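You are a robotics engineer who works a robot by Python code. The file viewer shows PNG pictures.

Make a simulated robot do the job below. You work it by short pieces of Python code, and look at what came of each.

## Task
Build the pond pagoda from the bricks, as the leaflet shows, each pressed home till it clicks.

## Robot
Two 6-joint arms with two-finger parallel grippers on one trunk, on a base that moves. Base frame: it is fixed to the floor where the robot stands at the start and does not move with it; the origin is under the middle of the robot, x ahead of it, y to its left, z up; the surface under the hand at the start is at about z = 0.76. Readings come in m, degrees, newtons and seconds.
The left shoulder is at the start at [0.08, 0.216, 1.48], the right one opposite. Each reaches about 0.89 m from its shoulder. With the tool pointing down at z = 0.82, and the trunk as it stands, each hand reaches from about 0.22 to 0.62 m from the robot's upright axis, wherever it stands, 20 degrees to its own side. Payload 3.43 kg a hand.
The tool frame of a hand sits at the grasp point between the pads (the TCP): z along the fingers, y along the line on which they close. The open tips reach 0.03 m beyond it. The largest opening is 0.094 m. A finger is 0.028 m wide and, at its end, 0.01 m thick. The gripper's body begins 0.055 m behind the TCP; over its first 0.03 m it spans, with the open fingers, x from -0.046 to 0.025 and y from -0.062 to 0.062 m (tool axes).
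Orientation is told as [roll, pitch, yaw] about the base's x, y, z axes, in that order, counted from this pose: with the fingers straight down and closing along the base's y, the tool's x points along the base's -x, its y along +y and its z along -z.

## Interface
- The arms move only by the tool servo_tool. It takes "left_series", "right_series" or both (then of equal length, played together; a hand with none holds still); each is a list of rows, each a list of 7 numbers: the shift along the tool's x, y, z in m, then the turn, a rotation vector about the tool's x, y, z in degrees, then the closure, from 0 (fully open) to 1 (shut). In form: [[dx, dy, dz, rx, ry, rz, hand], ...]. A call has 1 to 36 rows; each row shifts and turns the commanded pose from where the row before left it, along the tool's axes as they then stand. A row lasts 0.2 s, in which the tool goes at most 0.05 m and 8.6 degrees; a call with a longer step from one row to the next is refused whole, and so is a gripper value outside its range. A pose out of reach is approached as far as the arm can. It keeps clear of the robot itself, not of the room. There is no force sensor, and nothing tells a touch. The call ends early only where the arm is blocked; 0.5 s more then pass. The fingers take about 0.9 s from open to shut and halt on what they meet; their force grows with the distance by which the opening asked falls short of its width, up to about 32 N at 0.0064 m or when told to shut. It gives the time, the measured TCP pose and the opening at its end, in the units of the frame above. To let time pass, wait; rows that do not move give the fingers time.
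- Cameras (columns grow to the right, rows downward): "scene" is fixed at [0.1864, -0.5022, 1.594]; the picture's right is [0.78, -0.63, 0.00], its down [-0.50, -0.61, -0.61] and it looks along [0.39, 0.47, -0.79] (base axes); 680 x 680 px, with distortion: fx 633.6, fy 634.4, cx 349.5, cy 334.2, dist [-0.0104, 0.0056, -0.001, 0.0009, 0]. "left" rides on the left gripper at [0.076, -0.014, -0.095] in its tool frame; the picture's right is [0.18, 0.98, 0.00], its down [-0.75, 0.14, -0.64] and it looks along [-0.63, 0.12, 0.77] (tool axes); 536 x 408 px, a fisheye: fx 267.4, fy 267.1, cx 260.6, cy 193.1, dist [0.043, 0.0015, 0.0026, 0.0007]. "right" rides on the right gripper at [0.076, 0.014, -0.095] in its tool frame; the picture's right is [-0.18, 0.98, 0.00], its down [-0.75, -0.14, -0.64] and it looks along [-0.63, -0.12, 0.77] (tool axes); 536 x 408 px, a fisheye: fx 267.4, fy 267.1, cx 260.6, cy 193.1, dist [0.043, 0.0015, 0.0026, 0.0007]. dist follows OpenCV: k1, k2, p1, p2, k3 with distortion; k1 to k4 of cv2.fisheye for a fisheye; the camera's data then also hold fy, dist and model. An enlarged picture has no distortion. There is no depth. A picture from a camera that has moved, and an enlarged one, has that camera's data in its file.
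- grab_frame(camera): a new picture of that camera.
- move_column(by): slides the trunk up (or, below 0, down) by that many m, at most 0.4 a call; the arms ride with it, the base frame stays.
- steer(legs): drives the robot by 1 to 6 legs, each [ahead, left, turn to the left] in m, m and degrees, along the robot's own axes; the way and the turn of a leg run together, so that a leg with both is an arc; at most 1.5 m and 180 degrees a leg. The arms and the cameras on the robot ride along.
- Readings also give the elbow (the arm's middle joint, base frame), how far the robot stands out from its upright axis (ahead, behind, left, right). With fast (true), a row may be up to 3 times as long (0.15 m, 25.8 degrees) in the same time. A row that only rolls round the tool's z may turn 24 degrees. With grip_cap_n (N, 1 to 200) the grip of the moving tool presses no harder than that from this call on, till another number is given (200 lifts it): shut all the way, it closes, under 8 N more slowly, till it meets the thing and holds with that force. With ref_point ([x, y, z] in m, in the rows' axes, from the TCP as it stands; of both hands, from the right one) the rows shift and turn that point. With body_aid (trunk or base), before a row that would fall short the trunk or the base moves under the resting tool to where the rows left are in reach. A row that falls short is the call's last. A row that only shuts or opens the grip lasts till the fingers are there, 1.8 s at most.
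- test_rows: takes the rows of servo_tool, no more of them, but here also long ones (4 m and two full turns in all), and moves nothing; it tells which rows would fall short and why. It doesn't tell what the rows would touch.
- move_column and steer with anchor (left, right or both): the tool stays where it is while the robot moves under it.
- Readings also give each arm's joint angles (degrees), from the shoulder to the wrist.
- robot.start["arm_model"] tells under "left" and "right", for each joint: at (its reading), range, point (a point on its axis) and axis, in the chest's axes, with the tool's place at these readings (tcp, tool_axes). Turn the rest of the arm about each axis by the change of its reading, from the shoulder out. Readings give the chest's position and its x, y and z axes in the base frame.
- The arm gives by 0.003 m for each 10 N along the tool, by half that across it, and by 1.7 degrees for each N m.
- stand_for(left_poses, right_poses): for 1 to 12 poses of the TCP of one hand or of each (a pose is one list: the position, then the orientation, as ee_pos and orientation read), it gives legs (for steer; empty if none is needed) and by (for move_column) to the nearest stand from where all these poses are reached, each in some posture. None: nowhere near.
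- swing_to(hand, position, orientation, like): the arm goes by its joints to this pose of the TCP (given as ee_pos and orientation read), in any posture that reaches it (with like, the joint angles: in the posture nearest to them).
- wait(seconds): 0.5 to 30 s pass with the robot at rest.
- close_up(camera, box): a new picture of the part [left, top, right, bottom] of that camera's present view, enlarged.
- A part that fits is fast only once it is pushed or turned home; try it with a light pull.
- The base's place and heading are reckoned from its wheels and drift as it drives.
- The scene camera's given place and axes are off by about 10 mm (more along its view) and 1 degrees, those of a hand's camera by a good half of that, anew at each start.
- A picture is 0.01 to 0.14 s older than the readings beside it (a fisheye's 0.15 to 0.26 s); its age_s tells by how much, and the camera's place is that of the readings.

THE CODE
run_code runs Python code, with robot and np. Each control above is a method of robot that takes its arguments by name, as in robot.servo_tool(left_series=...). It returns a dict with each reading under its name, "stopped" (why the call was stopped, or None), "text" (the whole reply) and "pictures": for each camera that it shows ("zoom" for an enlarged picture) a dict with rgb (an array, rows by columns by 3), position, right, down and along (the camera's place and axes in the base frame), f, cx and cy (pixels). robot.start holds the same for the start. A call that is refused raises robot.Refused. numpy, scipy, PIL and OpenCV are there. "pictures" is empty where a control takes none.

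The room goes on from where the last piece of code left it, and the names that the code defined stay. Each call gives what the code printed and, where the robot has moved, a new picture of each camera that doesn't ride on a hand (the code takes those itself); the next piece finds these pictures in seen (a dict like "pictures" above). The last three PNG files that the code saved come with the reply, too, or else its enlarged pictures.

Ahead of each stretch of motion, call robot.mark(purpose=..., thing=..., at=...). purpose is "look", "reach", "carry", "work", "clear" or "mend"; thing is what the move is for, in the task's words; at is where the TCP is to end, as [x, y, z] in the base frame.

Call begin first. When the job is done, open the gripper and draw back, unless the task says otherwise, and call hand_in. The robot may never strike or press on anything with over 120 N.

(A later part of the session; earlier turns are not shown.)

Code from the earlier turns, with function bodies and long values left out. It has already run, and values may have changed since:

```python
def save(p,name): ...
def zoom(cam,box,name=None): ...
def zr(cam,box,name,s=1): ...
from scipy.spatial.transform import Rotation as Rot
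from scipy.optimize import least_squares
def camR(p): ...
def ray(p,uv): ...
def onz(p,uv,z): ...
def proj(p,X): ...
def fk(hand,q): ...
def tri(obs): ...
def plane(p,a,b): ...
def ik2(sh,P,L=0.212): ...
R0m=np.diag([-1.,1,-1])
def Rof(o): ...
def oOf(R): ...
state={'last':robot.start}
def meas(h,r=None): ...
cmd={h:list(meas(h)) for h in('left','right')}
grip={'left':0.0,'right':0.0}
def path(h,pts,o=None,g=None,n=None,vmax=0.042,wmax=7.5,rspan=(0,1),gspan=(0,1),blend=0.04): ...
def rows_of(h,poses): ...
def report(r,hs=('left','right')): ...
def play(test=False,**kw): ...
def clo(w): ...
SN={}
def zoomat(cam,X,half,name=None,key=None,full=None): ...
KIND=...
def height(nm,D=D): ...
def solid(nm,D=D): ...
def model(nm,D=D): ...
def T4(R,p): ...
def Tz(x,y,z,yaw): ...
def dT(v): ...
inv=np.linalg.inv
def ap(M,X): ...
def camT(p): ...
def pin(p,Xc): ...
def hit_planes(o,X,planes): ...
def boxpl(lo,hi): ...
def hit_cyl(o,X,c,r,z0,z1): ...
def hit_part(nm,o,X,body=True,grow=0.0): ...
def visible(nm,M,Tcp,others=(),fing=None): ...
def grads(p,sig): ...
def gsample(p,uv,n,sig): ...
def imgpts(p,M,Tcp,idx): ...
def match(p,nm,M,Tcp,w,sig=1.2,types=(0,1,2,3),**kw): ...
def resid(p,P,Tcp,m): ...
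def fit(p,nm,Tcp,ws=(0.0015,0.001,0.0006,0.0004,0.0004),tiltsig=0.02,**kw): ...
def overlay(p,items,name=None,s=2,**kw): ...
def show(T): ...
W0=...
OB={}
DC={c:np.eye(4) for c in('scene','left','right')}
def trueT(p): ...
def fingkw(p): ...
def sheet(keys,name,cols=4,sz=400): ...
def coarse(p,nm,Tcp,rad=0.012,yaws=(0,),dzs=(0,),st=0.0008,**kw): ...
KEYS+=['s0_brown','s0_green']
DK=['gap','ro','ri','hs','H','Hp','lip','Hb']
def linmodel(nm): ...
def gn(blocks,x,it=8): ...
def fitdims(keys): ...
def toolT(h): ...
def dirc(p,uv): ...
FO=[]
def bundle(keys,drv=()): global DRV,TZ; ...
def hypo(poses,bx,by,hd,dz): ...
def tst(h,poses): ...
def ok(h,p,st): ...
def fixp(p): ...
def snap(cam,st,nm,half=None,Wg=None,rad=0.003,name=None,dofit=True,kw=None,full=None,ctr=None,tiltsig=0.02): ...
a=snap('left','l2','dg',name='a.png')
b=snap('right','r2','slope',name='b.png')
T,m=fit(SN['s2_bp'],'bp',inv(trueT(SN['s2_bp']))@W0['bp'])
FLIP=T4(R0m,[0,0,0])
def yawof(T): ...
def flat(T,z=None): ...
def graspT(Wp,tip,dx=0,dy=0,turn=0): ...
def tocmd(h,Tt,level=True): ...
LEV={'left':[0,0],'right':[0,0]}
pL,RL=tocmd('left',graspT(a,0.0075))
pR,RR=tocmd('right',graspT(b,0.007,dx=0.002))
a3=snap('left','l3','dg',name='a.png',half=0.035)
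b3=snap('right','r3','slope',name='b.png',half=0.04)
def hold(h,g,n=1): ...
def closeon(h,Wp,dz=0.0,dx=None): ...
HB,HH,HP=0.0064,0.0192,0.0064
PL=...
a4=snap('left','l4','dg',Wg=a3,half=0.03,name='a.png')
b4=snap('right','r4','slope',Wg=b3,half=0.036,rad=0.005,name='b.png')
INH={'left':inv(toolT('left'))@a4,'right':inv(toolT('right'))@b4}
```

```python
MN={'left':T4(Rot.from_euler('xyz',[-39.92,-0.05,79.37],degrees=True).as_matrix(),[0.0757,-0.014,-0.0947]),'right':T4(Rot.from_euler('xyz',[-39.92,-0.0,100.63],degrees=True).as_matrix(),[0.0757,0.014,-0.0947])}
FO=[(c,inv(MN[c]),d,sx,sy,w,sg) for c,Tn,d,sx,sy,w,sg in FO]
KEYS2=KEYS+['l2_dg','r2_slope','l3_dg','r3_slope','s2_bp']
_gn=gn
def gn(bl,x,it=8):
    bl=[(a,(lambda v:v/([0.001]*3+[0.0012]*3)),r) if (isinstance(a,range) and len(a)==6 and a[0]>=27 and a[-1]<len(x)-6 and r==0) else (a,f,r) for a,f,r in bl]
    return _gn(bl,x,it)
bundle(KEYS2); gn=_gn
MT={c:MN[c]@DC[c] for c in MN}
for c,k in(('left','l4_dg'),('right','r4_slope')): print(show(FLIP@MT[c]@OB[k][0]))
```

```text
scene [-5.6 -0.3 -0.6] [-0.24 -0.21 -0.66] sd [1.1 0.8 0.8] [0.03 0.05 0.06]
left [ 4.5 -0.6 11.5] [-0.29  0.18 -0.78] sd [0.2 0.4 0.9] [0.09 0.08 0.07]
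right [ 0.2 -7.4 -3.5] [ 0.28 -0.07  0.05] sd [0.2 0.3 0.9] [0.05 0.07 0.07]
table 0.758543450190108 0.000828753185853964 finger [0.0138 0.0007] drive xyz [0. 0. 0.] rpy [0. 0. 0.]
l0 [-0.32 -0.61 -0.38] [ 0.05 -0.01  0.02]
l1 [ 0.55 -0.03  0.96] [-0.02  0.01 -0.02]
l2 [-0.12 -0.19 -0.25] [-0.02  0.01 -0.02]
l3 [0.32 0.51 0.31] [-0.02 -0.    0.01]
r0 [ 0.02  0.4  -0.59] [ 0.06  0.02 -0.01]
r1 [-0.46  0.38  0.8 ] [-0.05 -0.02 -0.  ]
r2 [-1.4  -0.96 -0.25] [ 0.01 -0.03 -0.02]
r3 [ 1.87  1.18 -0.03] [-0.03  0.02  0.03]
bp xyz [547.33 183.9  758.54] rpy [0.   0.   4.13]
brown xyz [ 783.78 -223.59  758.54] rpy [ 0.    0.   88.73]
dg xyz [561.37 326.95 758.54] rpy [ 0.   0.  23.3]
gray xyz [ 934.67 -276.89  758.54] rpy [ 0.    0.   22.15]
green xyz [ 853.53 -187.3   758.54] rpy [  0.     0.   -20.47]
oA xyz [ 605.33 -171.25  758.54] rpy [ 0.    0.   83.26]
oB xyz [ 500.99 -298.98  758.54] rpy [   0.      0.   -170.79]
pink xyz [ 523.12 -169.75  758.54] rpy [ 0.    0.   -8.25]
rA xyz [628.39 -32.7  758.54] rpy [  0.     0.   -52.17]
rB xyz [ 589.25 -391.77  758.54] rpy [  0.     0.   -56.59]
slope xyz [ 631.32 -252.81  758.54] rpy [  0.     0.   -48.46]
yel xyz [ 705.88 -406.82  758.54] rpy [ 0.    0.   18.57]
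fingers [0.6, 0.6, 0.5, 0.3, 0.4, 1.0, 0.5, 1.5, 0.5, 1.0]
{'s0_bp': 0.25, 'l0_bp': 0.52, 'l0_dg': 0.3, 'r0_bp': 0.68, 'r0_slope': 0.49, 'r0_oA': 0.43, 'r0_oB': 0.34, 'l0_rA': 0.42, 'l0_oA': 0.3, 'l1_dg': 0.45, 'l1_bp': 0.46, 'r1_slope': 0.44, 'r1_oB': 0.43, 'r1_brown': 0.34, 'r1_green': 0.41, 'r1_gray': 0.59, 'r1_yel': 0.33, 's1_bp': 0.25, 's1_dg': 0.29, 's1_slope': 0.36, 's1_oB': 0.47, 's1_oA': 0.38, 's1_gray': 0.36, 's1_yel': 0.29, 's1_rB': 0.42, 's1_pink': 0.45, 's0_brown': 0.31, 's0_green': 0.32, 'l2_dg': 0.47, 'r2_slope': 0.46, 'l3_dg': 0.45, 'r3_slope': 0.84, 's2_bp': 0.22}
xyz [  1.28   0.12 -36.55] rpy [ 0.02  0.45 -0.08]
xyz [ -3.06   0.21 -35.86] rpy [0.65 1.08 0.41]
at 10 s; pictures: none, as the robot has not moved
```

```python
TOOL={}
def view(cam):
    """full picture; the tool's pose is taken as commanded position + pictured orientation"""
    full=robot.grab_frame(camera=cam)['pictures'][cam]
    if cam!='scene':
        Tt=camT(full)@inv(MN[cam]); full['read']=Tt[:3,3].copy(); Tt[:3,3]=cmd[cam][0]; TOOL[cam]=Tt; full['T']=Tt@MT[cam]
    else: full['T']=camT(full)@DC['scene']
    full['cam']=cam; return full
def toolT(h): return TOOL[h]
def trueT(p): return p['T'] if 'T' in p else camT(p)@DC[p['cam']]
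def zoomW(full,X,half,name=None):
    X=ap(camT(full)@inv(full['T']),[X])[0]; p=zoomat(full['cam'],X,half,name=name,full=full); p['T']=full['T']; return p
CNT=[10]
def snap(full,nm,Wg=None,half=None,ctr=None,rad=0.003,name=None,others=(),tiltsig=0.02,quiet=False,yaws=(0,),dzs=(0,)):
    cam=full['cam']; Wg=W0[nm] if Wg is None else Wg; k,nx,ny=KIND[nm]; half=half or max(0.026,0.0085*np.hypot(nx,ny)+0.006)
    p=zoomW(full,ap(Wg,[[0,0,height(nm)*0.7] if ctr is None else ctr])[0],half); CNT[0]+=1; key='%s%d_%s'%(cam[0],CNT[0],nm); SN[key]=p
    Ci=inv(p['T']); kw={'others':[(n,Ci@T) for n,T in others]}
    if cam!='scene': kw['fing']=(Ci@TOOL[cam],state['last'][cam+'_gripper_width'])
    p['kw']=kw; T=Ci@Wg
    if rad: T=coarse(p,nm,T,rad=rad,st=0.0005,yaws=yaws,dzs=dzs,**kw)
    T,m=fit(p,nm,T,tiltsig=tiltsig,**kw); OB[key]=(T,m); Wm=p['T']@T; state['key']=key
    if not quiet: print(key,show(Wm),'| vs expected',show(inv(Wg)@Wm),'n',len(m['idx']),'rms',round(m['rms'],2))
    if name: overlay(p,[(nm,T)]+kw['others'],name,s=1.5,fing=kw.get('fing'))
    return Wm
INH={c:MT[c]@OB[k][0] for c,k in(('left','l4_dg'),('right','r4_slope'))}
BP=W0['bp'].copy()
def placeT(h,nm,up,BPm=None,turn=0):
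    """tool pose (level) that holds the piece 'up' above its seat"""
    S=(BP if BPm is None else BPm)@PL[nm]@Tz(0,0,0,turn); q=FLIP@INH[h]
    return flat(S)@Tz(0,0,up,0)@inv(flat(q))@FLIP
Tt=placeT('left','dg',0.012); pL=Tt[:3,3]; p0=cmd['left'][0]
robot.mark(purpose='carry',thing='grey 2x2 brick',at=[float(x) for x in pL])
r=play(left=path('left',[p0+[0,0,0.045],[pL[0],pL[1],p0[2]+0.045],pL],Tt[:3,:3],n=9,rspan=(0.15,0.85),blend=0.03))
V=view('left'); print('read-cmd',(V['read']-cmd['left'][0])*1000,oOf(TOOL['left'][:3,:3]))
Bm=snap(V,'dg',TOOL['left']@INH['left'],half=0.028,name='a.png',rad=0.001)
Pm=snap(V,'bp',BP,half=0.06,ctr=[-0.015,0,0.008],others=[('dg',Bm)],name='b.png',rad=0.004)
print('in hand',show(FLIP@inv(TOOL['left'])@Bm)); print('brick vs seat',show(inv(Pm@PL['dg'])@Bm))
```

```text
left t 13.3 pos [0.5458 0.1811 0.8144] ori [0.1, -0.3, 4.3] w 0.0301 err mm [-0.3 -2.6  0.9] cmd ori [0.   0.   4.22] q [-4.6, 14.4, 0.0, 91.3, -0.3, -104.1, 8.9]
read-cmd [-0.1586 -2.1403 -0.4163] [ 0.1705 -0.251   4.3761]
l11_dg xyz [548.16 184.07 776.21] rpy [ 0.11 -0.28  4.23] | vs expected xyz [ 0.69 -0.01 -0.74] rpy [-0.08 -0.48 -0.07] n 235 rms 0.48
l12_bp xyz [547.69 185.75 758.47] rpy [ 0.06 -0.21  4.12] | vs expected xyz [ 0.5   1.81 -0.08] rpy [ 0.06 -0.21 -0.02] n 1016 rms 0.36
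in hand xyz [  1.96   0.1  -37.29] rpy [-0.06 -0.03 -0.15]
brick vs seat xyz [ 0.41 -1.69 11.34] rpy [ 0.05 -0.07  0.11]
at 13 s; pictures: scene, a.png, b.png
```

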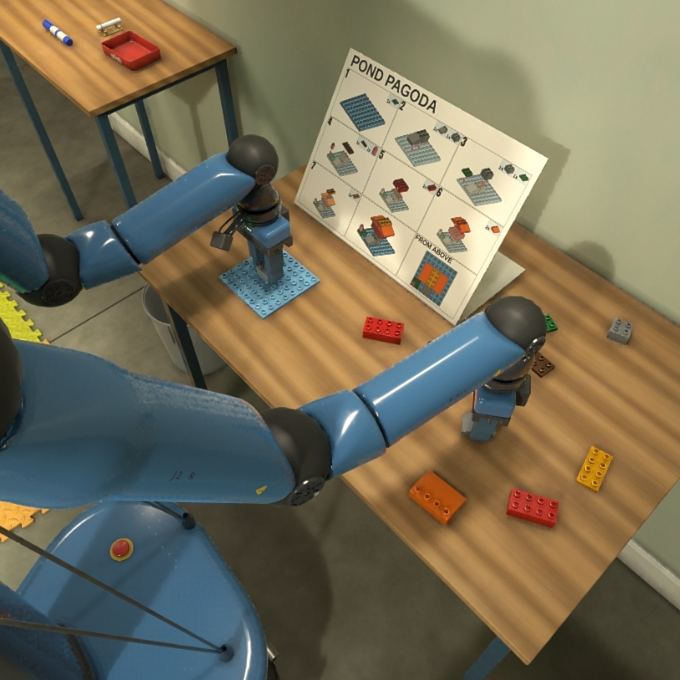

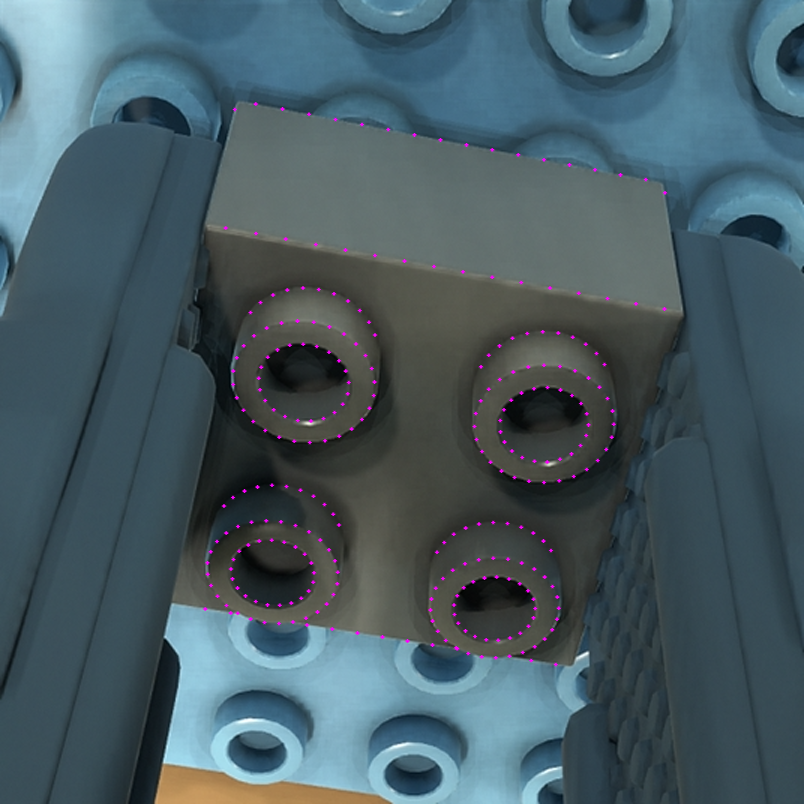

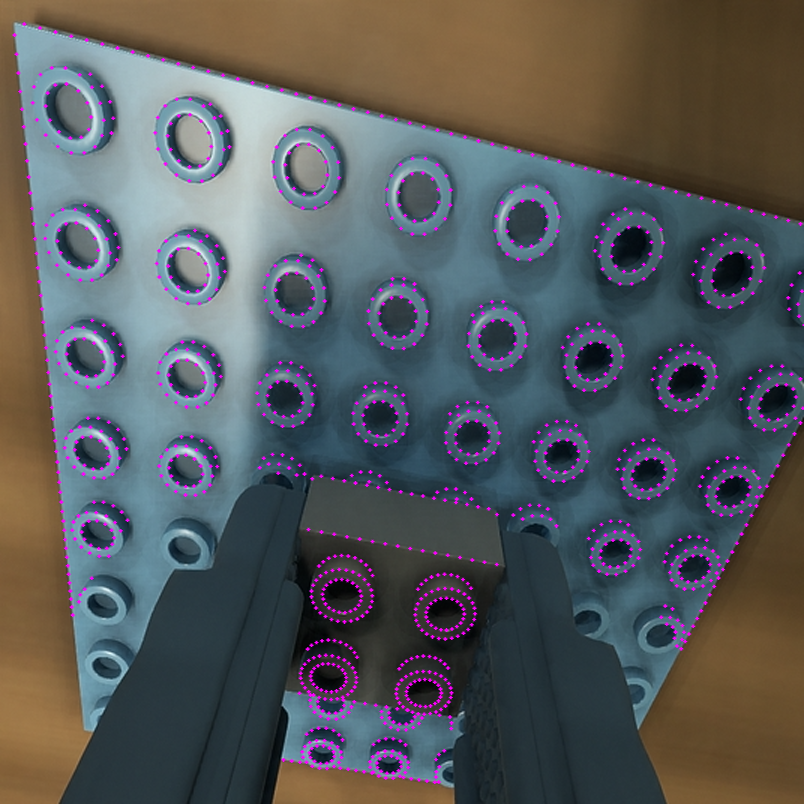

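```python
LMC={}
def fit(p,nm,Tcp,ws=(0.0015,0.001,0.0006,0.0004,0.0004),tiltsig=0.02,nsig=(0.00015,0.0002,0.0002,0.0001,0.0002,0.0002,0.0002,0.0002),verbose=False,**kw):
    M=model(nm); P0,J=linmodel(nm); sc_=p['f']/Tcp[2,3]; T=Tcp.copy(); C=T4(np.eye(3),[0,0,height(nm)]); nsig=np.array(nsig); d=np.zeros(8)
    Ht={'base':7,'plate':5}.get(KIND[nm][0],4); J=J.copy(); J[:,2,Ht]-=1   # the top face is the reference
    for w in ws:
        Mi=(P0+J@d,)+M[1:]; m=match(p,nm,Mi,T,max(2.0,w*sc_),**kw); fs=max(0.7,w*sc_/5); rep=3
        def f(v):
            Tn=T@C@dT(v[:6])@inv(C); rv=Rot.from_matrix(Tcp[:3,:3].T@Tn[:3,:3]).as_rotvec()
            return np.r_[resid(p,P0+J@v[6:],Tn,m),np.repeat(np.r_[rv[:2]/tiltsig,v[6:]/nsig*(1 if w<0.0009 else 3)]*0.5,4)]
        s=least_squares(f,np.r_[np.zeros(6),d],loss='cauchy',f_scale=fs,x_scale=[1e-3]*3+[0.02]*3+[1e-3]*8); T=T@C@dT(s.x[:6])@inv(C); d=s.x[6:]
    r=resid(p,P0+J@d,T,m); m['rms']=1.48*np.median(np.abs(r)); m['d']=d
    if verbose: print(dict(zip(DK,(d*1000).round(2).tolist())))
    return T,m
for k in ['l3_dg','l4_dg','l11_dg']:
    p=SN[k]; T,m=fit(p,'dg',OB[k][0],verbose=True,**p['kw']); print(k,show(FLIP@MT['left']@T),m['rms'])
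T11=T
p=SN['l12_bp']; T,m=fit(p,'bp',OB['l12_bp'][0],verbose=True,**p['kw']); print(show(p['T']@T),m['rms']); print('brick vs seat',show(inv(T@PL['dg'])@T11))
for k in ['r3_slope','r4_slope']:
    p=SN[k]; T,m=fit(p,'slope',OB[k][0],verbose=True,**p['kw']); print(k,show(FLIP@MT['right']@T),m['rms'])
S=view('scene'); zs=zoomW(S,[0.547,0.184,0.785],0.06,name='a.png')
Ps=snap(S,'bp',BP,half=0.1,others=[('dg',BP@PL['dg']@Tz(0,0,0.011,0))])
overlay(zs,[('dg',inv(zs['T'])@Ps@inv(Pm)@Bm)],'b.png',s=1.5);
```

```text
{'gap': -0.06, 'ro': 0.01, 'ri': 0.03, 'hs': 0.08, 'H': 0.61, 'Hp': 0.0, 'lip': 0.0, 'Hb': 0.0}
l3_dg xyz [  1.58  -1.23 -36.74] rpy [ 0.11 -0.04 -0.1 ] 0.501811158641698
{'gap': -0.1, 'ro': -0.0, 'ri': -0.01, 'hs': -0.0, 'H': 0.26, 'Hp': 0.0, 'lip': 0.0, 'Hb': 0.0}
l4_dg xyz [  1.62   0.2  -36.88] rpy [ 0.15  0.18 -0.05] 0.42663323835121
{'gap': 0.47, 'ro': -0.01, 'ri': 0.02, 'hs': -0.15, 'H': 0.73, 'Hp': 0.0, 'lip': 0.0, 'Hb': 0.0}
l11_dg xyz [  2.03   0.1  -37.2 ] rpy [-0.1  -0.07 -0.16] 0.42384376433224374
{'gap': -0.32, 'ro': 0.01, 'ri': 0.05, 'hs': 0.26, 'H': 0.0, 'Hp': 0.0, 'lip': 0.0, 'Hb': 0.0}
xyz [547.72 185.76 758.17] rpy [ 0.09 -0.24  4.13] 0.3269466714332666
brick vs seat xyz [ 0.47 -1.7  11.73] rpy [-0.01 -0.08  0.09]
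{'gap': 0.0, 'ro': 0.04, 'ri': -0.01, 'hs': -0.01, 'H': 0.09, 'Hp': 0.0, 'lip': 0.12, 'Hb': 0.0}
r3_slope xyz [ -5.03  -0.97 -36.06] rpy [ 0.55  0.84 -0.14] 0.431336713670317
{'gap': 0.11, 'ro': 0.06, 'ri': -0.01, 'hs': -0.01, 'H': 0.27, 'Hp': -0.0, 'lip': 0.27, 'Hb': 0.0}
r4_slope xyz [ -3.05   0.24 -35.86] rpy [0.78 0.97 0.47] 0.5727088739408669
s13_bp xyz [547.08 183.5  759.07] rpy [0.03 0.01 4.16] | vs expected xyz [-0.27 -0.38  0.53] rpy [0.03 0.01 0.02] n 1695 rms 0.22
at 13 s; pictures: a.png, b.png
```

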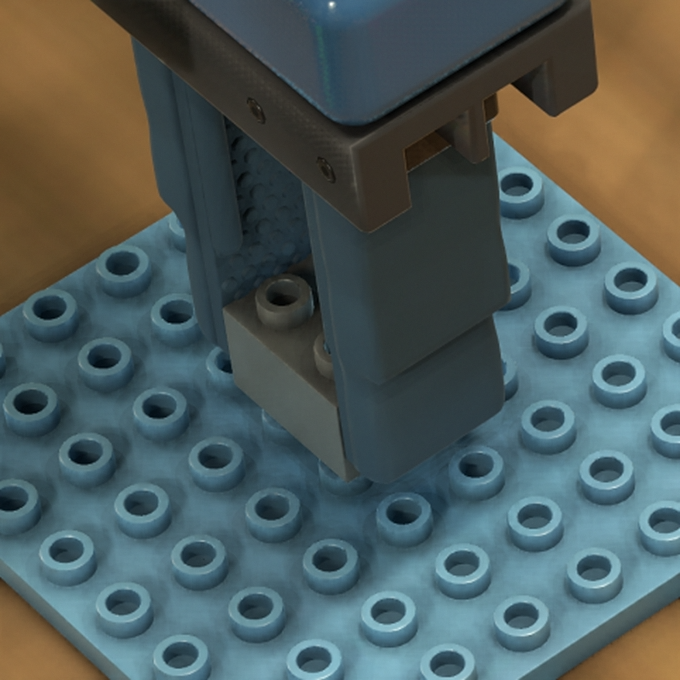

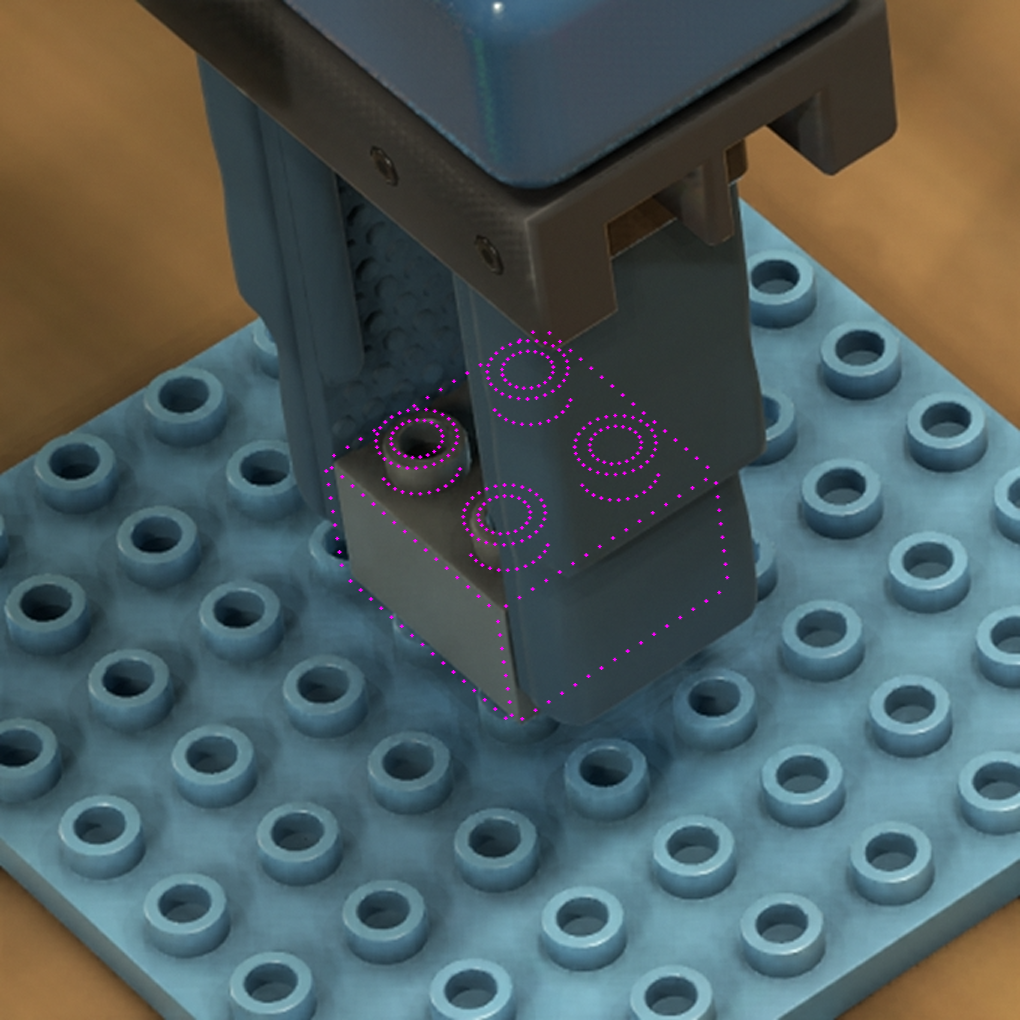

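```python
Ci=inv(zs['T']); Ttool_bp=inv(Pm)@TOOL['left']
kw=dict(others=[('dg',Ci@Ps@inv(Pm)@Bm)],fing=(Ci@Ps@Ttool_bp,0.03))
Ts,m=fit(zs,'bp',Ci@Ps,verbose=True,tiltsig=0.001,**kw); print(show(zs['T']@Ts),m['rms'])
def jointfit(views,nm,X0,tiltsig=0.01,ws=(0.0012,0.0007,0.0004,0.0004)):
    """views: (picture, reference->camera, kw); X0: the piece in the reference frame"""
    M=model(nm); X=X0.copy(); C=T4(np.eye(3),[0,0,height(nm)])
    for w in ws:
        ms=[match(p,nm,M,T@X,max(2.0,w*p['f']/(T@X)[2,3]),**kw) for p,T,kw in views]
        def f(v):
            Xn=X@C@dT(v)@inv(C); rv=Rot.from_matrix(X0[:3,:3].T@Xn[:3,:3]).as_rotvec()
            return np.r_[np.concatenate([resid(p,M[0],T@Xn,m) for (p,T,kw),m in zip(views,ms)]),np.repeat(rv[:2]/tiltsig/2,4)]
        s=least_squares(f,np.zeros(6),loss='cauchy',f_scale=max(0.7,w*1500),x_scale=[1e-3]*3+[0.02]*3); X=X@C@dT(s.x)@inv(C)
    print('joint',[(len(m['idx']),round(float(1.48*np.median(np.abs(resid(p,M[0],T@X,m)))),2)) for (p,T,kw),m in zip(views,ms)]); return X
p11=SN['l11_dg']; X=jointfit([(p11,T,p11['kw']),(zs,Ts,dict(fing=(Ts@Ttool_bp,0.03)))],'dg',inv(T)@T11)
print('brick vs seat',show(inv(PL['dg'])@X))
X2=jointfit([(zs,Ts,dict(fing=(Ts@Ttool_bp,0.03)))],'dg',X,tiltsig=0.001); print('scene only',show(inv(PL['dg'])@X2))
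overlay(zs,[('dg',Ts@X),('bp',Ts)],'b.png',s=1.5,fing=(Ts@Ttool_bp,0.03));
overlay(p11,[('dg',T@X),('bp',T)],'a.png',s=2,fing=p11['kw']['fing']);
print({k:v for k,v in p11.items() if k in('f','cx','cy')},{k:v for k,v in SN['l12_bp'].items() if k in('f','cx','cy')})
```

```text
{'gap': 0.02, 'ro': 0.01, 'ri': -0.0, 'hs': -0.05, 'H': 0.0, 'Hp': 0.0, 'lip': 0.0, 'Hb': 0.01}
xyz [547.29 183.81 758.69] rpy [0.02 0.01 4.15] 0.2385733071238943
joint [(237, 0.49), (75, 0.85)]
brick vs seat xyz [-11.79  -2.5   -1.71] rpy [ -0.15  -0.6  -22.67]
joint [(79, 0.61)]
scene only xyz [ -4.37   9.58 -16.93] rpy [ -0.14  -0.6  -23.48]
{'f': 1196.4, 'cx': 318.8, 'cy': 425.9} {'f': 513.7, 'cx': 277.6, 'cy': 470.4}
at 13 s; pictures: b.png, a.png
```

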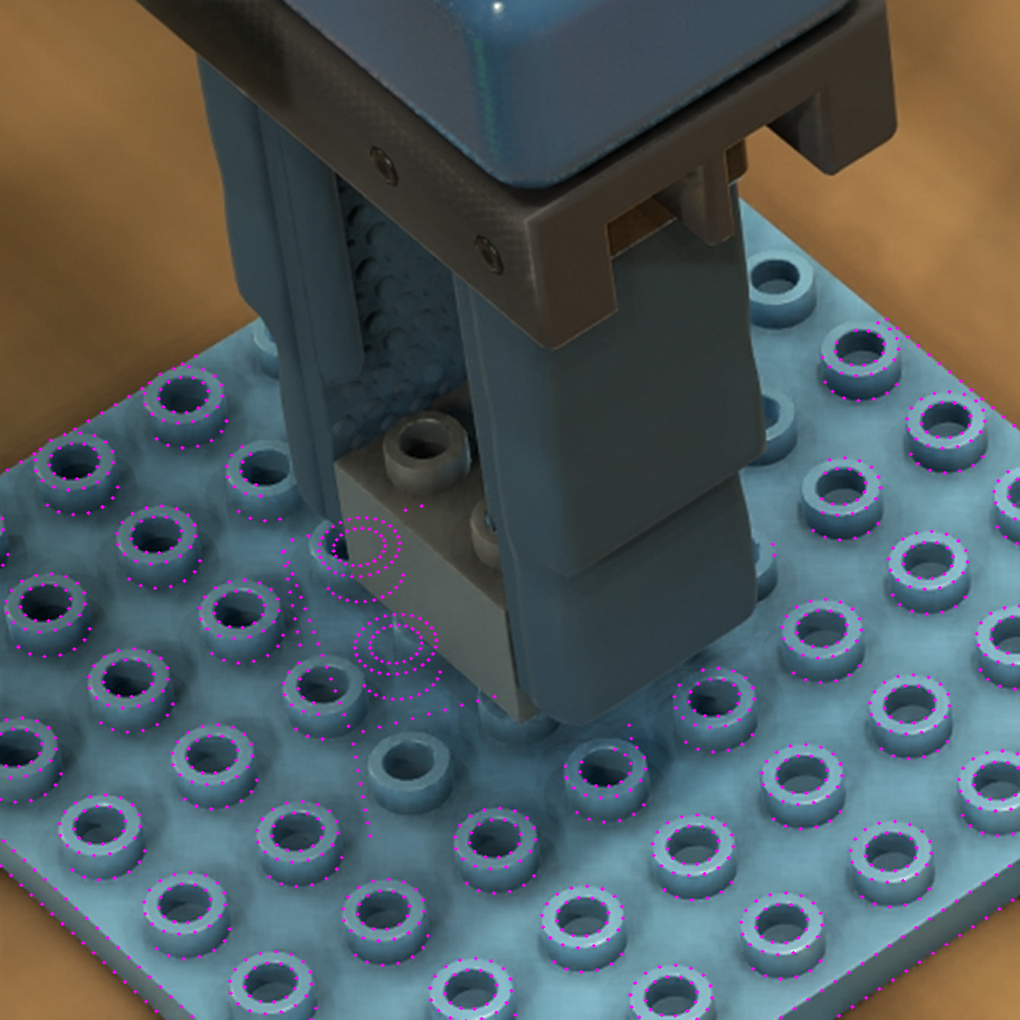

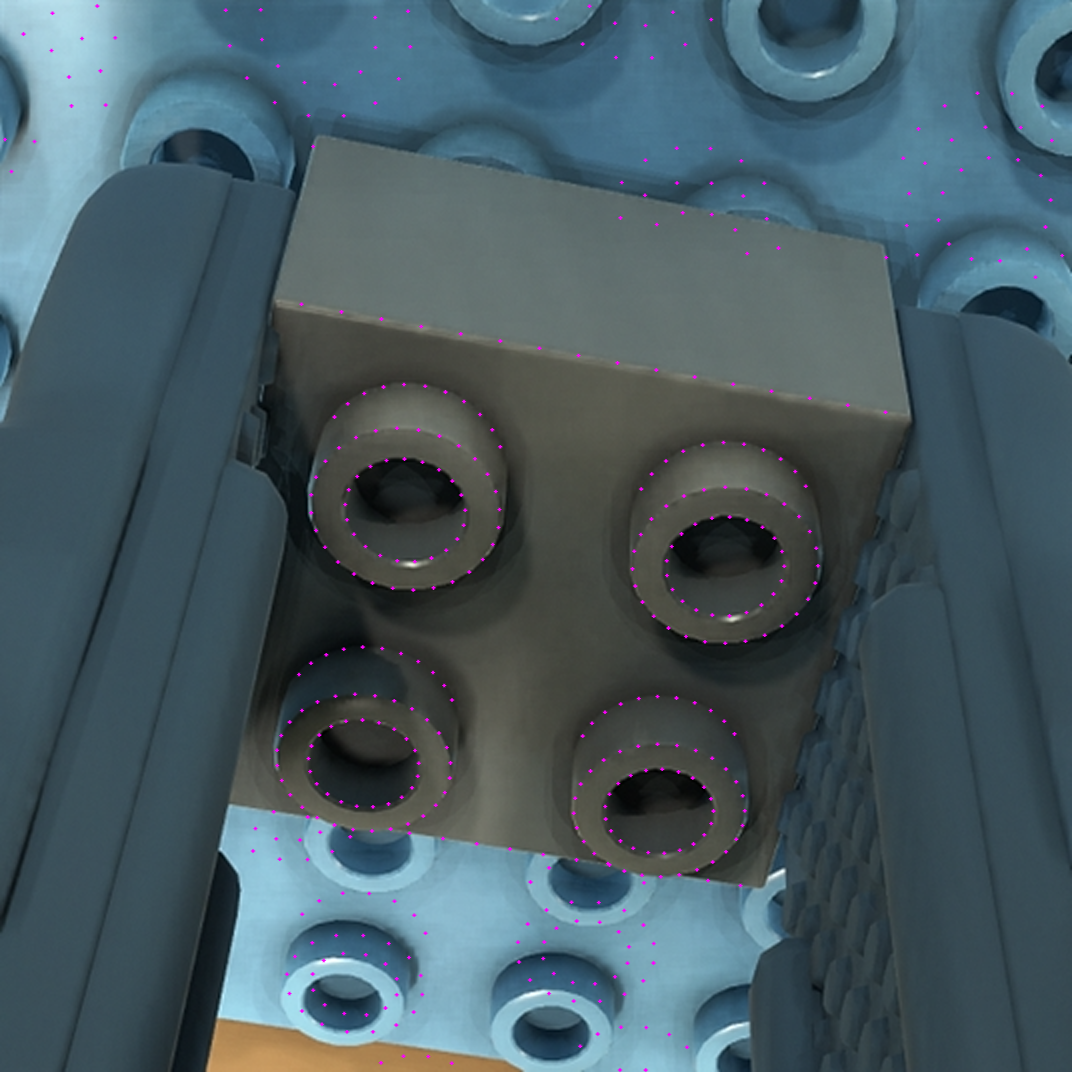

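```python
p=SN['l12_bp']; Tb,m=fit(p,'bp',OB['l12_bp'][0],**p['kw'])
X=jointfit([(p11,Tb,p11['kw']),(zs,Ts,dict(fing=(Ts@Ttool_bp,0.03)))],'dg',inv(Tb)@T11)
print('brick vs seat',show(inv(PL['dg'])@X))
overlay(zs,[('dg',Ts@X),('bp',Ts)],'b.png',s=1.5,fing=(Ts@Ttool_bp,0.03));
overlay(p11,[('dg',Tb@X),('bp',Tb)],'a.png',s=2,fing=p11['kw']['fing']);
```

```text
joint [(238, 0.49), (24, 1.23)]
brick vs seat xyz [ 0.41 -1.71 11.62] rpy [-0.01 -0.04  0.08]
at 13 s; pictures: b.png, a.png
```

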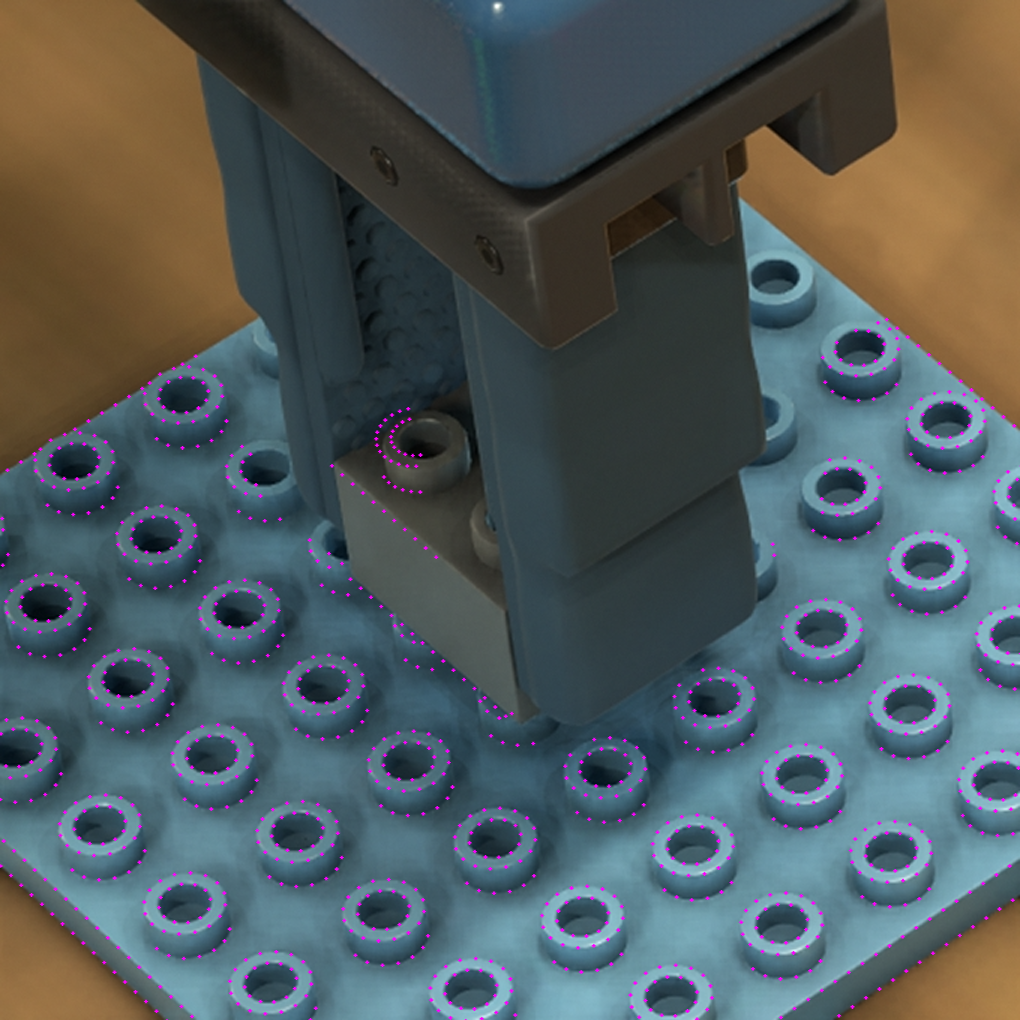

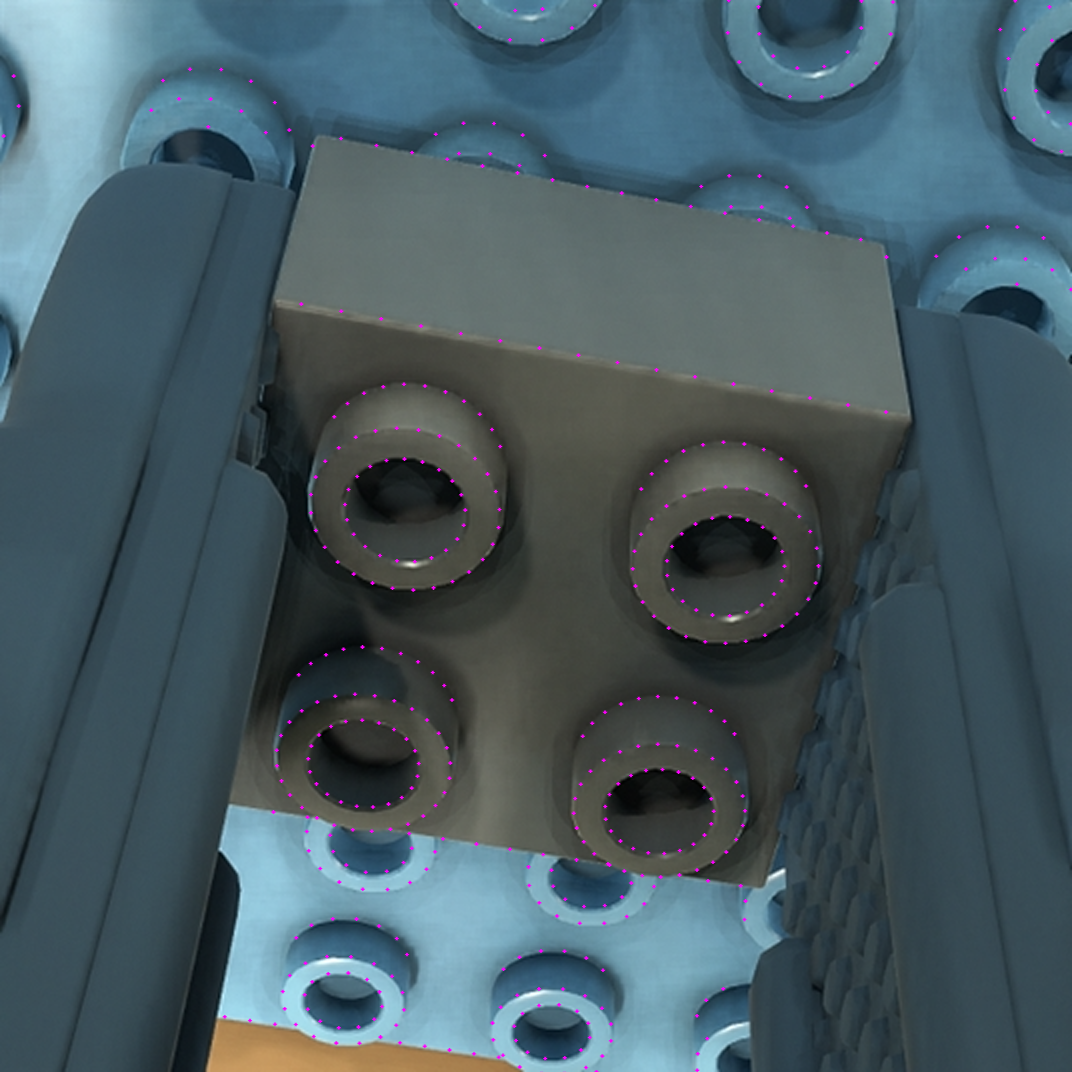

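```python
V=view('left'); print('read-cmd',(V['read']-cmd['left'][0])*1000,oOf(TOOL['left'][:3,:3]))
Bm=snap(V,'dg',TOOL['left']@INH['left'],half=0.028,rad=0.001)
Pm=snap(V,'bp',BP,half=0.06,ctr=[-0.015,0,0.008],others=[('dg',Bm)],rad=0.004)
print('in hand',show(FLIP@inv(TOOL['left'])@Bm)); print('brick vs seat',show(inv(Pm@PL['dg'])@Bm))
S=view('scene'); zs2=zoomW(S,[0.547,0.184,0.785],0.06)
print(np.abs(zs2['rgb'].astype(float)-zs['rgb']).mean())
overlay(zs2,[('dg',Ts@inv(Pm)@Bm)],'b.png',s=1.5);
```

```text
read-cmd [-0.1586 -2.1403 -0.4163] [ 0.1705 -0.251   4.3761]
l14_dg xyz [548.23 184.07 776.32] rpy [ 0.08 -0.33  4.21] | vs expected xyz [ 0.76 -0.02 -0.63] rpy [-0.12 -0.52 -0.08] n 239 rms 0.41
l15_bp xyz [547.72 185.76 758.18] rpy [ 0.09 -0.24  4.13] | vs expected xyz [ 0.52  1.83 -0.37] rpy [ 0.09 -0.24 -0.01] n 1014 rms 0.33
in hand xyz [  2.03   0.1  -37.18] rpy [-0.09 -0.08 -0.16]
brick vs seat xyz [ 0.47 -1.7  11.74] rpy [-0.01 -0.09  0.09]
0.8453034890426759
at 13 s; pictures: b.png
```

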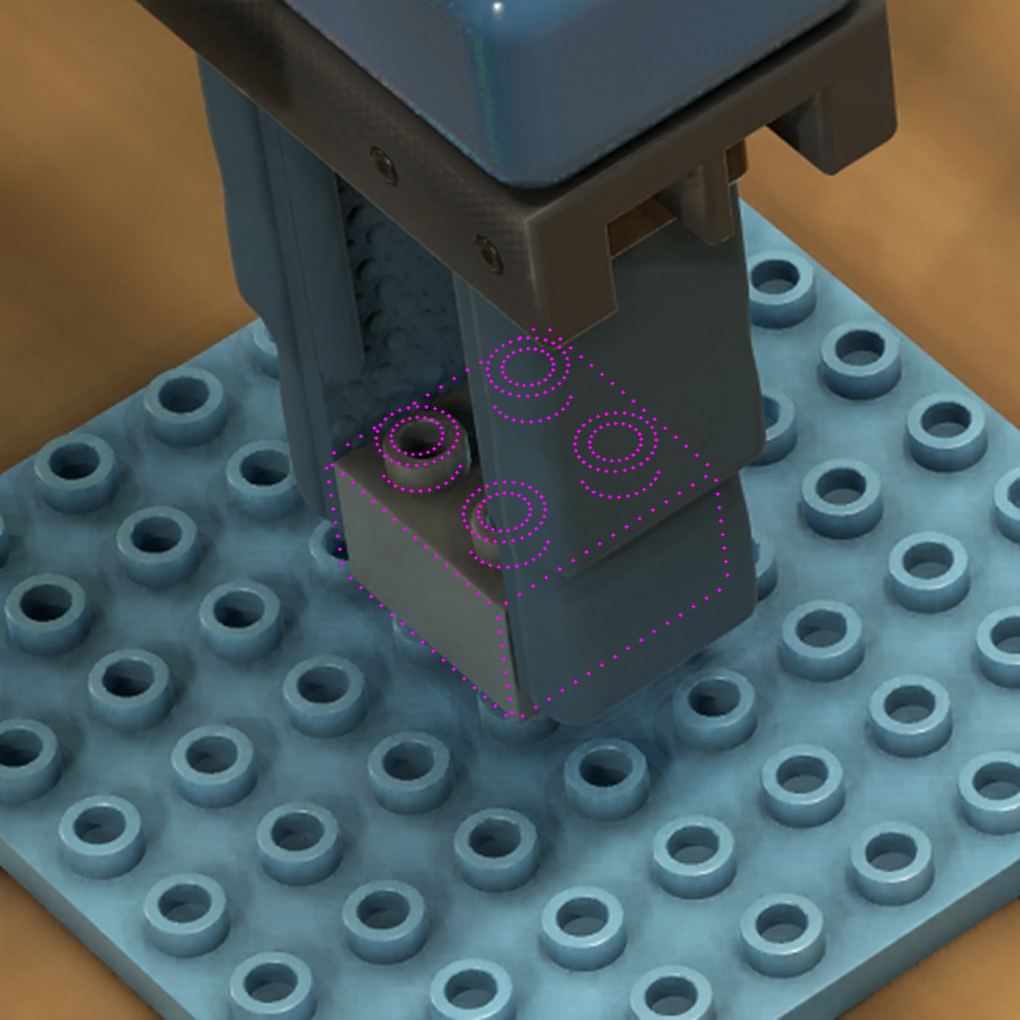

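```python
r=robot.wait(seconds=0.5); report(r,('left',))
V=view('left'); print('read-cmd',(V['read']-cmd['left'][0])*1000,oOf(TOOL['left'][:3,:3]))
Bm=snap(V,'dg',TOOL['left']@INH['left'],half=0.028,rad=0.001)
Pm=snap(V,'bp',BP,half=0.06,ctr=[-0.015,0,0.008],others=[('dg',Bm)],rad=0.004)
print('in hand',show(FLIP@inv(TOOL['left'])@Bm)); print('brick vs seat',show(inv(Pm@PL['dg'])@Bm))
S=view('scene'); zs2=zoomW(S,[0.547,0.184,0.785],0.06)
print(np.abs(zs2['rgb'].astype(float)-zs['rgb']).mean())
overlay(zs2,[('dg',Ts@inv(Pm)@Bm)],'b.png',s=1.5);
```

```text
left t 13.8 pos [0.5473 0.1823 0.8121] ori [0.0, -0.3, 4.3] w 0.0301 err mm [ 1.2 -1.4 -1.4] cmd ori [0.   0.   4.22] q [-4.5, 14.5, 0.0, 91.0, -0.2, -103.9, 8.8]
read-cmd [ 1.3065 -2.5822 -0.7736] [ 0.1099 -0.2945  4.4163]
l16_dg xyz [548.25 184.04 776.33] rpy [ 0.06 -0.35  4.28] | vs expected xyz [ 0.75 -0.01 -0.61] rpy [-0.08 -0.5  -0.05] n 237 rms 0.43
l17_bp xyz [546.66 186.14 759.13] rpy [ 0.   -0.28  4.16] | vs expected xyz [-0.5   2.28  0.59] rpy [ 0.   -0.28  0.03] n 1017 rms 0.33
in hand xyz [  2.02   0.11 -37.17] rpy [-0.06 -0.06 -0.13]
brick vs seat xyz [ 1.52 -2.2  10.8 ] rpy [ 0.05 -0.07  0.12]
1.7180810265282584
at 14 s; pictures: scene, b.png
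```

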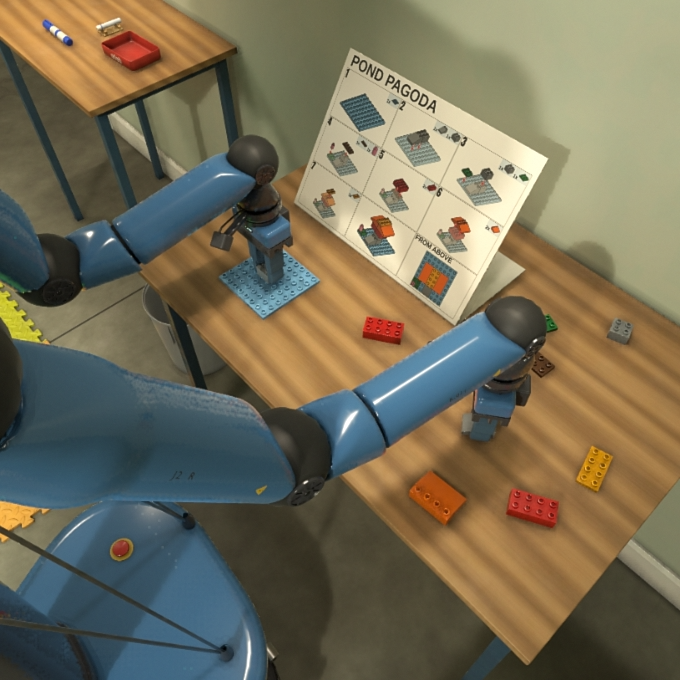

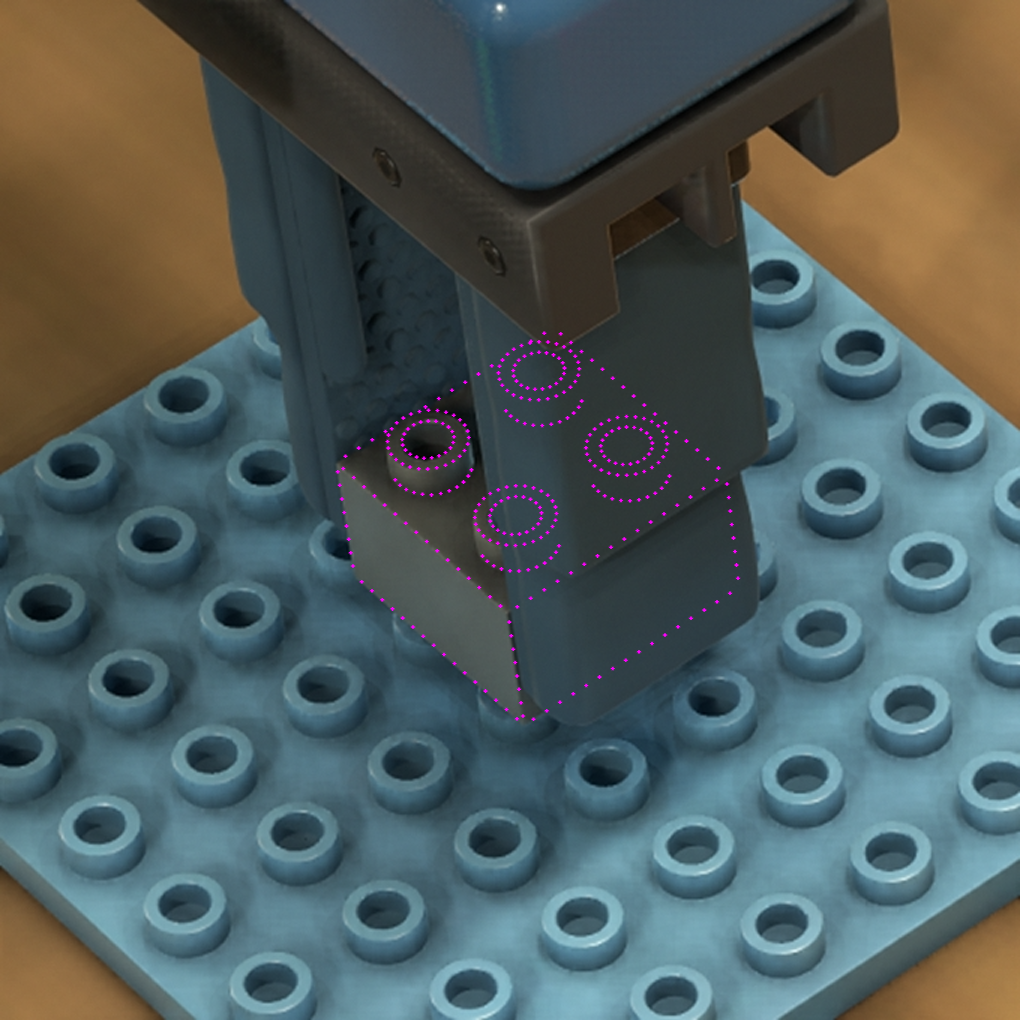

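```python
def held(h,nm,others=(),name=None,ref='bp',refT=None,half=0.06,ctr=(-0.015,0,0.008),rad=0.004,turn=0,wait=0.6,hhalf=None,hctr=None):
    """wait for the arm to settle; measure the held piece against its seat"""
    if wait: r=robot.wait(seconds=wait); state['last']=r
    V=view(h); print('t',state['last']['clock'],'w',state['last'][h+'_gripper_width'],'read-cmd',((V['read']-cmd[h][0])*1000).round(1),oOf(TOOL[h][:3,:3]).round(2))
    Bm=snap(V,nm,TOOL[h]@INH[h],rad=0.002,quiet=True,half=hhalf,ctr=hctr,name=name and name+'1.png',dzs=(0,)); k1=state['key']
    Pm=snap(V,'bp',BP,half=half,ctr=list(ctr),others=[(nm,Bm)]+[(n,BP@PL[n]) for n in others],rad=rad,name=name and name+'2.png')
    E=inv(Pm@PL[nm]@Tz(0,0,0,turn))@Bm; print('in hand',show(FLIP@inv(TOOL[h])@Bm),'n',len(OB[k1][1]['idx']),'rms',round(OB[k1][1]['rms'],2)); print(nm,'vs seat',show(E))
    return Bm,Pm,E
Bm,Pm,E=held('left','dg',wait=0.8)
```

```text
t 14.6 w 0.0301 read-cmd [ 1.2 -2.6 -0.7] [ 0.12 -0.3   4.42]
l19_bp xyz [546.56 186.   759.12] rpy [ 0.01 -0.28  4.17] | vs expected xyz [-0.61  2.15  0.58] rpy [ 0.01 -0.28  0.03] n 1008 rms 0.34
in hand xyz [  2.1    0.14 -37.16] rpy [-0.07 -0.25 -0.14] n 236 rms 0.4
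dg vs seat xyz [ 1.71 -2.04 10.81] rpy [ 0.03 -0.27  0.11]
at 15 s; pictures: scene, 349_zoom.png, 350_zoom.png
```

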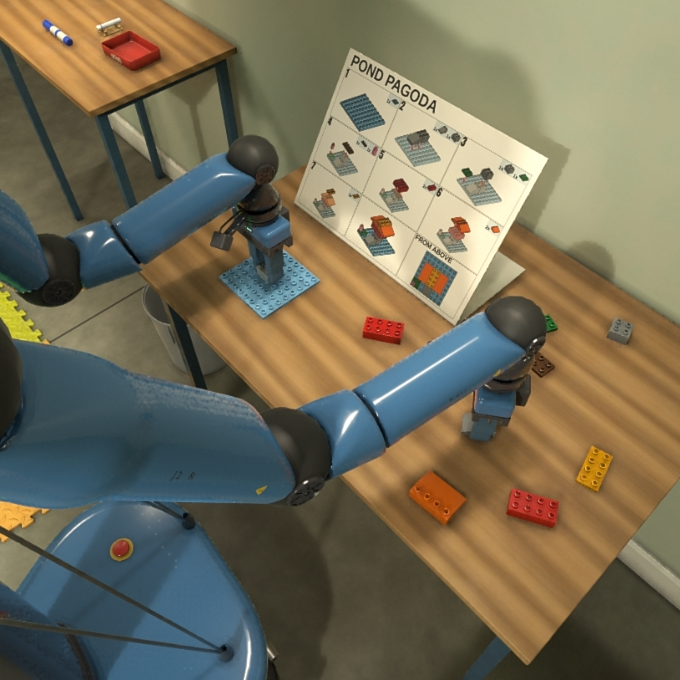

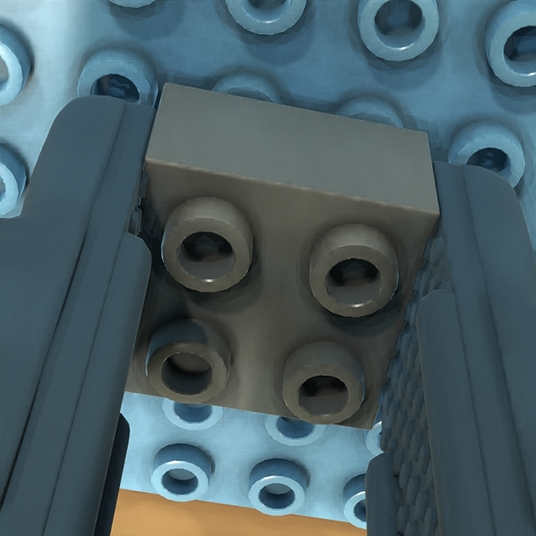

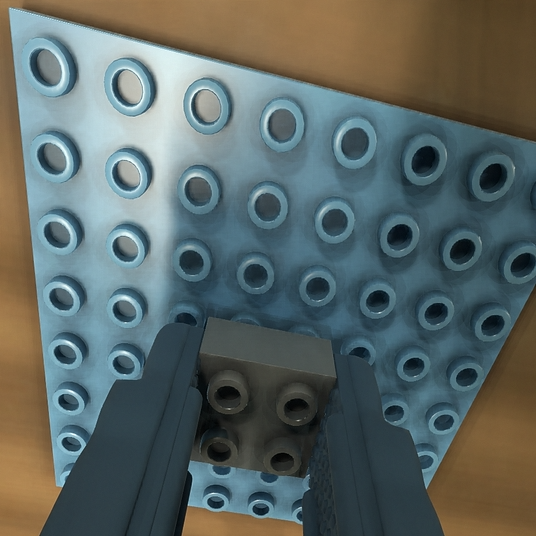

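```python
def corr(h,E,Bm,up,gain=1.0,yaw=True):
    """commanded pose that puts the held piece 'up' above its seat"""
    Rz=flat(Bm@inv(E))[:3,:3]; dyaw=-yawof(E) if yaw else 0
    Ry=Rot.from_euler('z',dyaw,degrees=True).as_matrix(); arm=cmd[h][0]-Bm[:3,3]
    d=Rz@[-E[0,3]*gain,-E[1,3]*gain,up-E[2,3]]+(Ry@arm-arm)
    return cmd[h][0]+d,Ry@cmd[h][1]
p,R=corr('left',E,Bm,0.0056)
robot.mark(purpose='carry',thing='grey 2x2 brick',at=[float(x) for x in p])
r=play(left=path('left',[p],R,n=2))
Bm,Pm,E=held('left','dg')
```

```text
left t 15.4 pos [0.5429 0.1845 0.8098] ori [0.0, -0.3, 3.9] w 0.0301 err mm [-1.3 -1.1  1.5] cmd ori [0.  0.  4.1] q [-4.2, 14.0, 0.0, 91.0, -0.2, -103.4, 8.1]
t 16.0 w 0.0301 read-cmd [-0.7 -3.2  1.6] [ 0.07 -0.27  3.8 ]
l21_bp xyz [547.06 185.55 758.06] rpy [-0.03 -0.22  4.03] | vs expected xyz [-0.15  1.67 -0.48] rpy [-0.03 -0.22 -0.11] n 1038 rms 0.31
in hand xyz [  1.73   0.12 -36.72] rpy [-0.06  0.09 -0.13] n 236 rms 0.39
dg vs seat xyz [-0.88  0.4   7.11] rpy [ 0.05  0.03 -0.35]
at 16 s; pictures: scene, 355_zoom.png, 356_zoom.png
```

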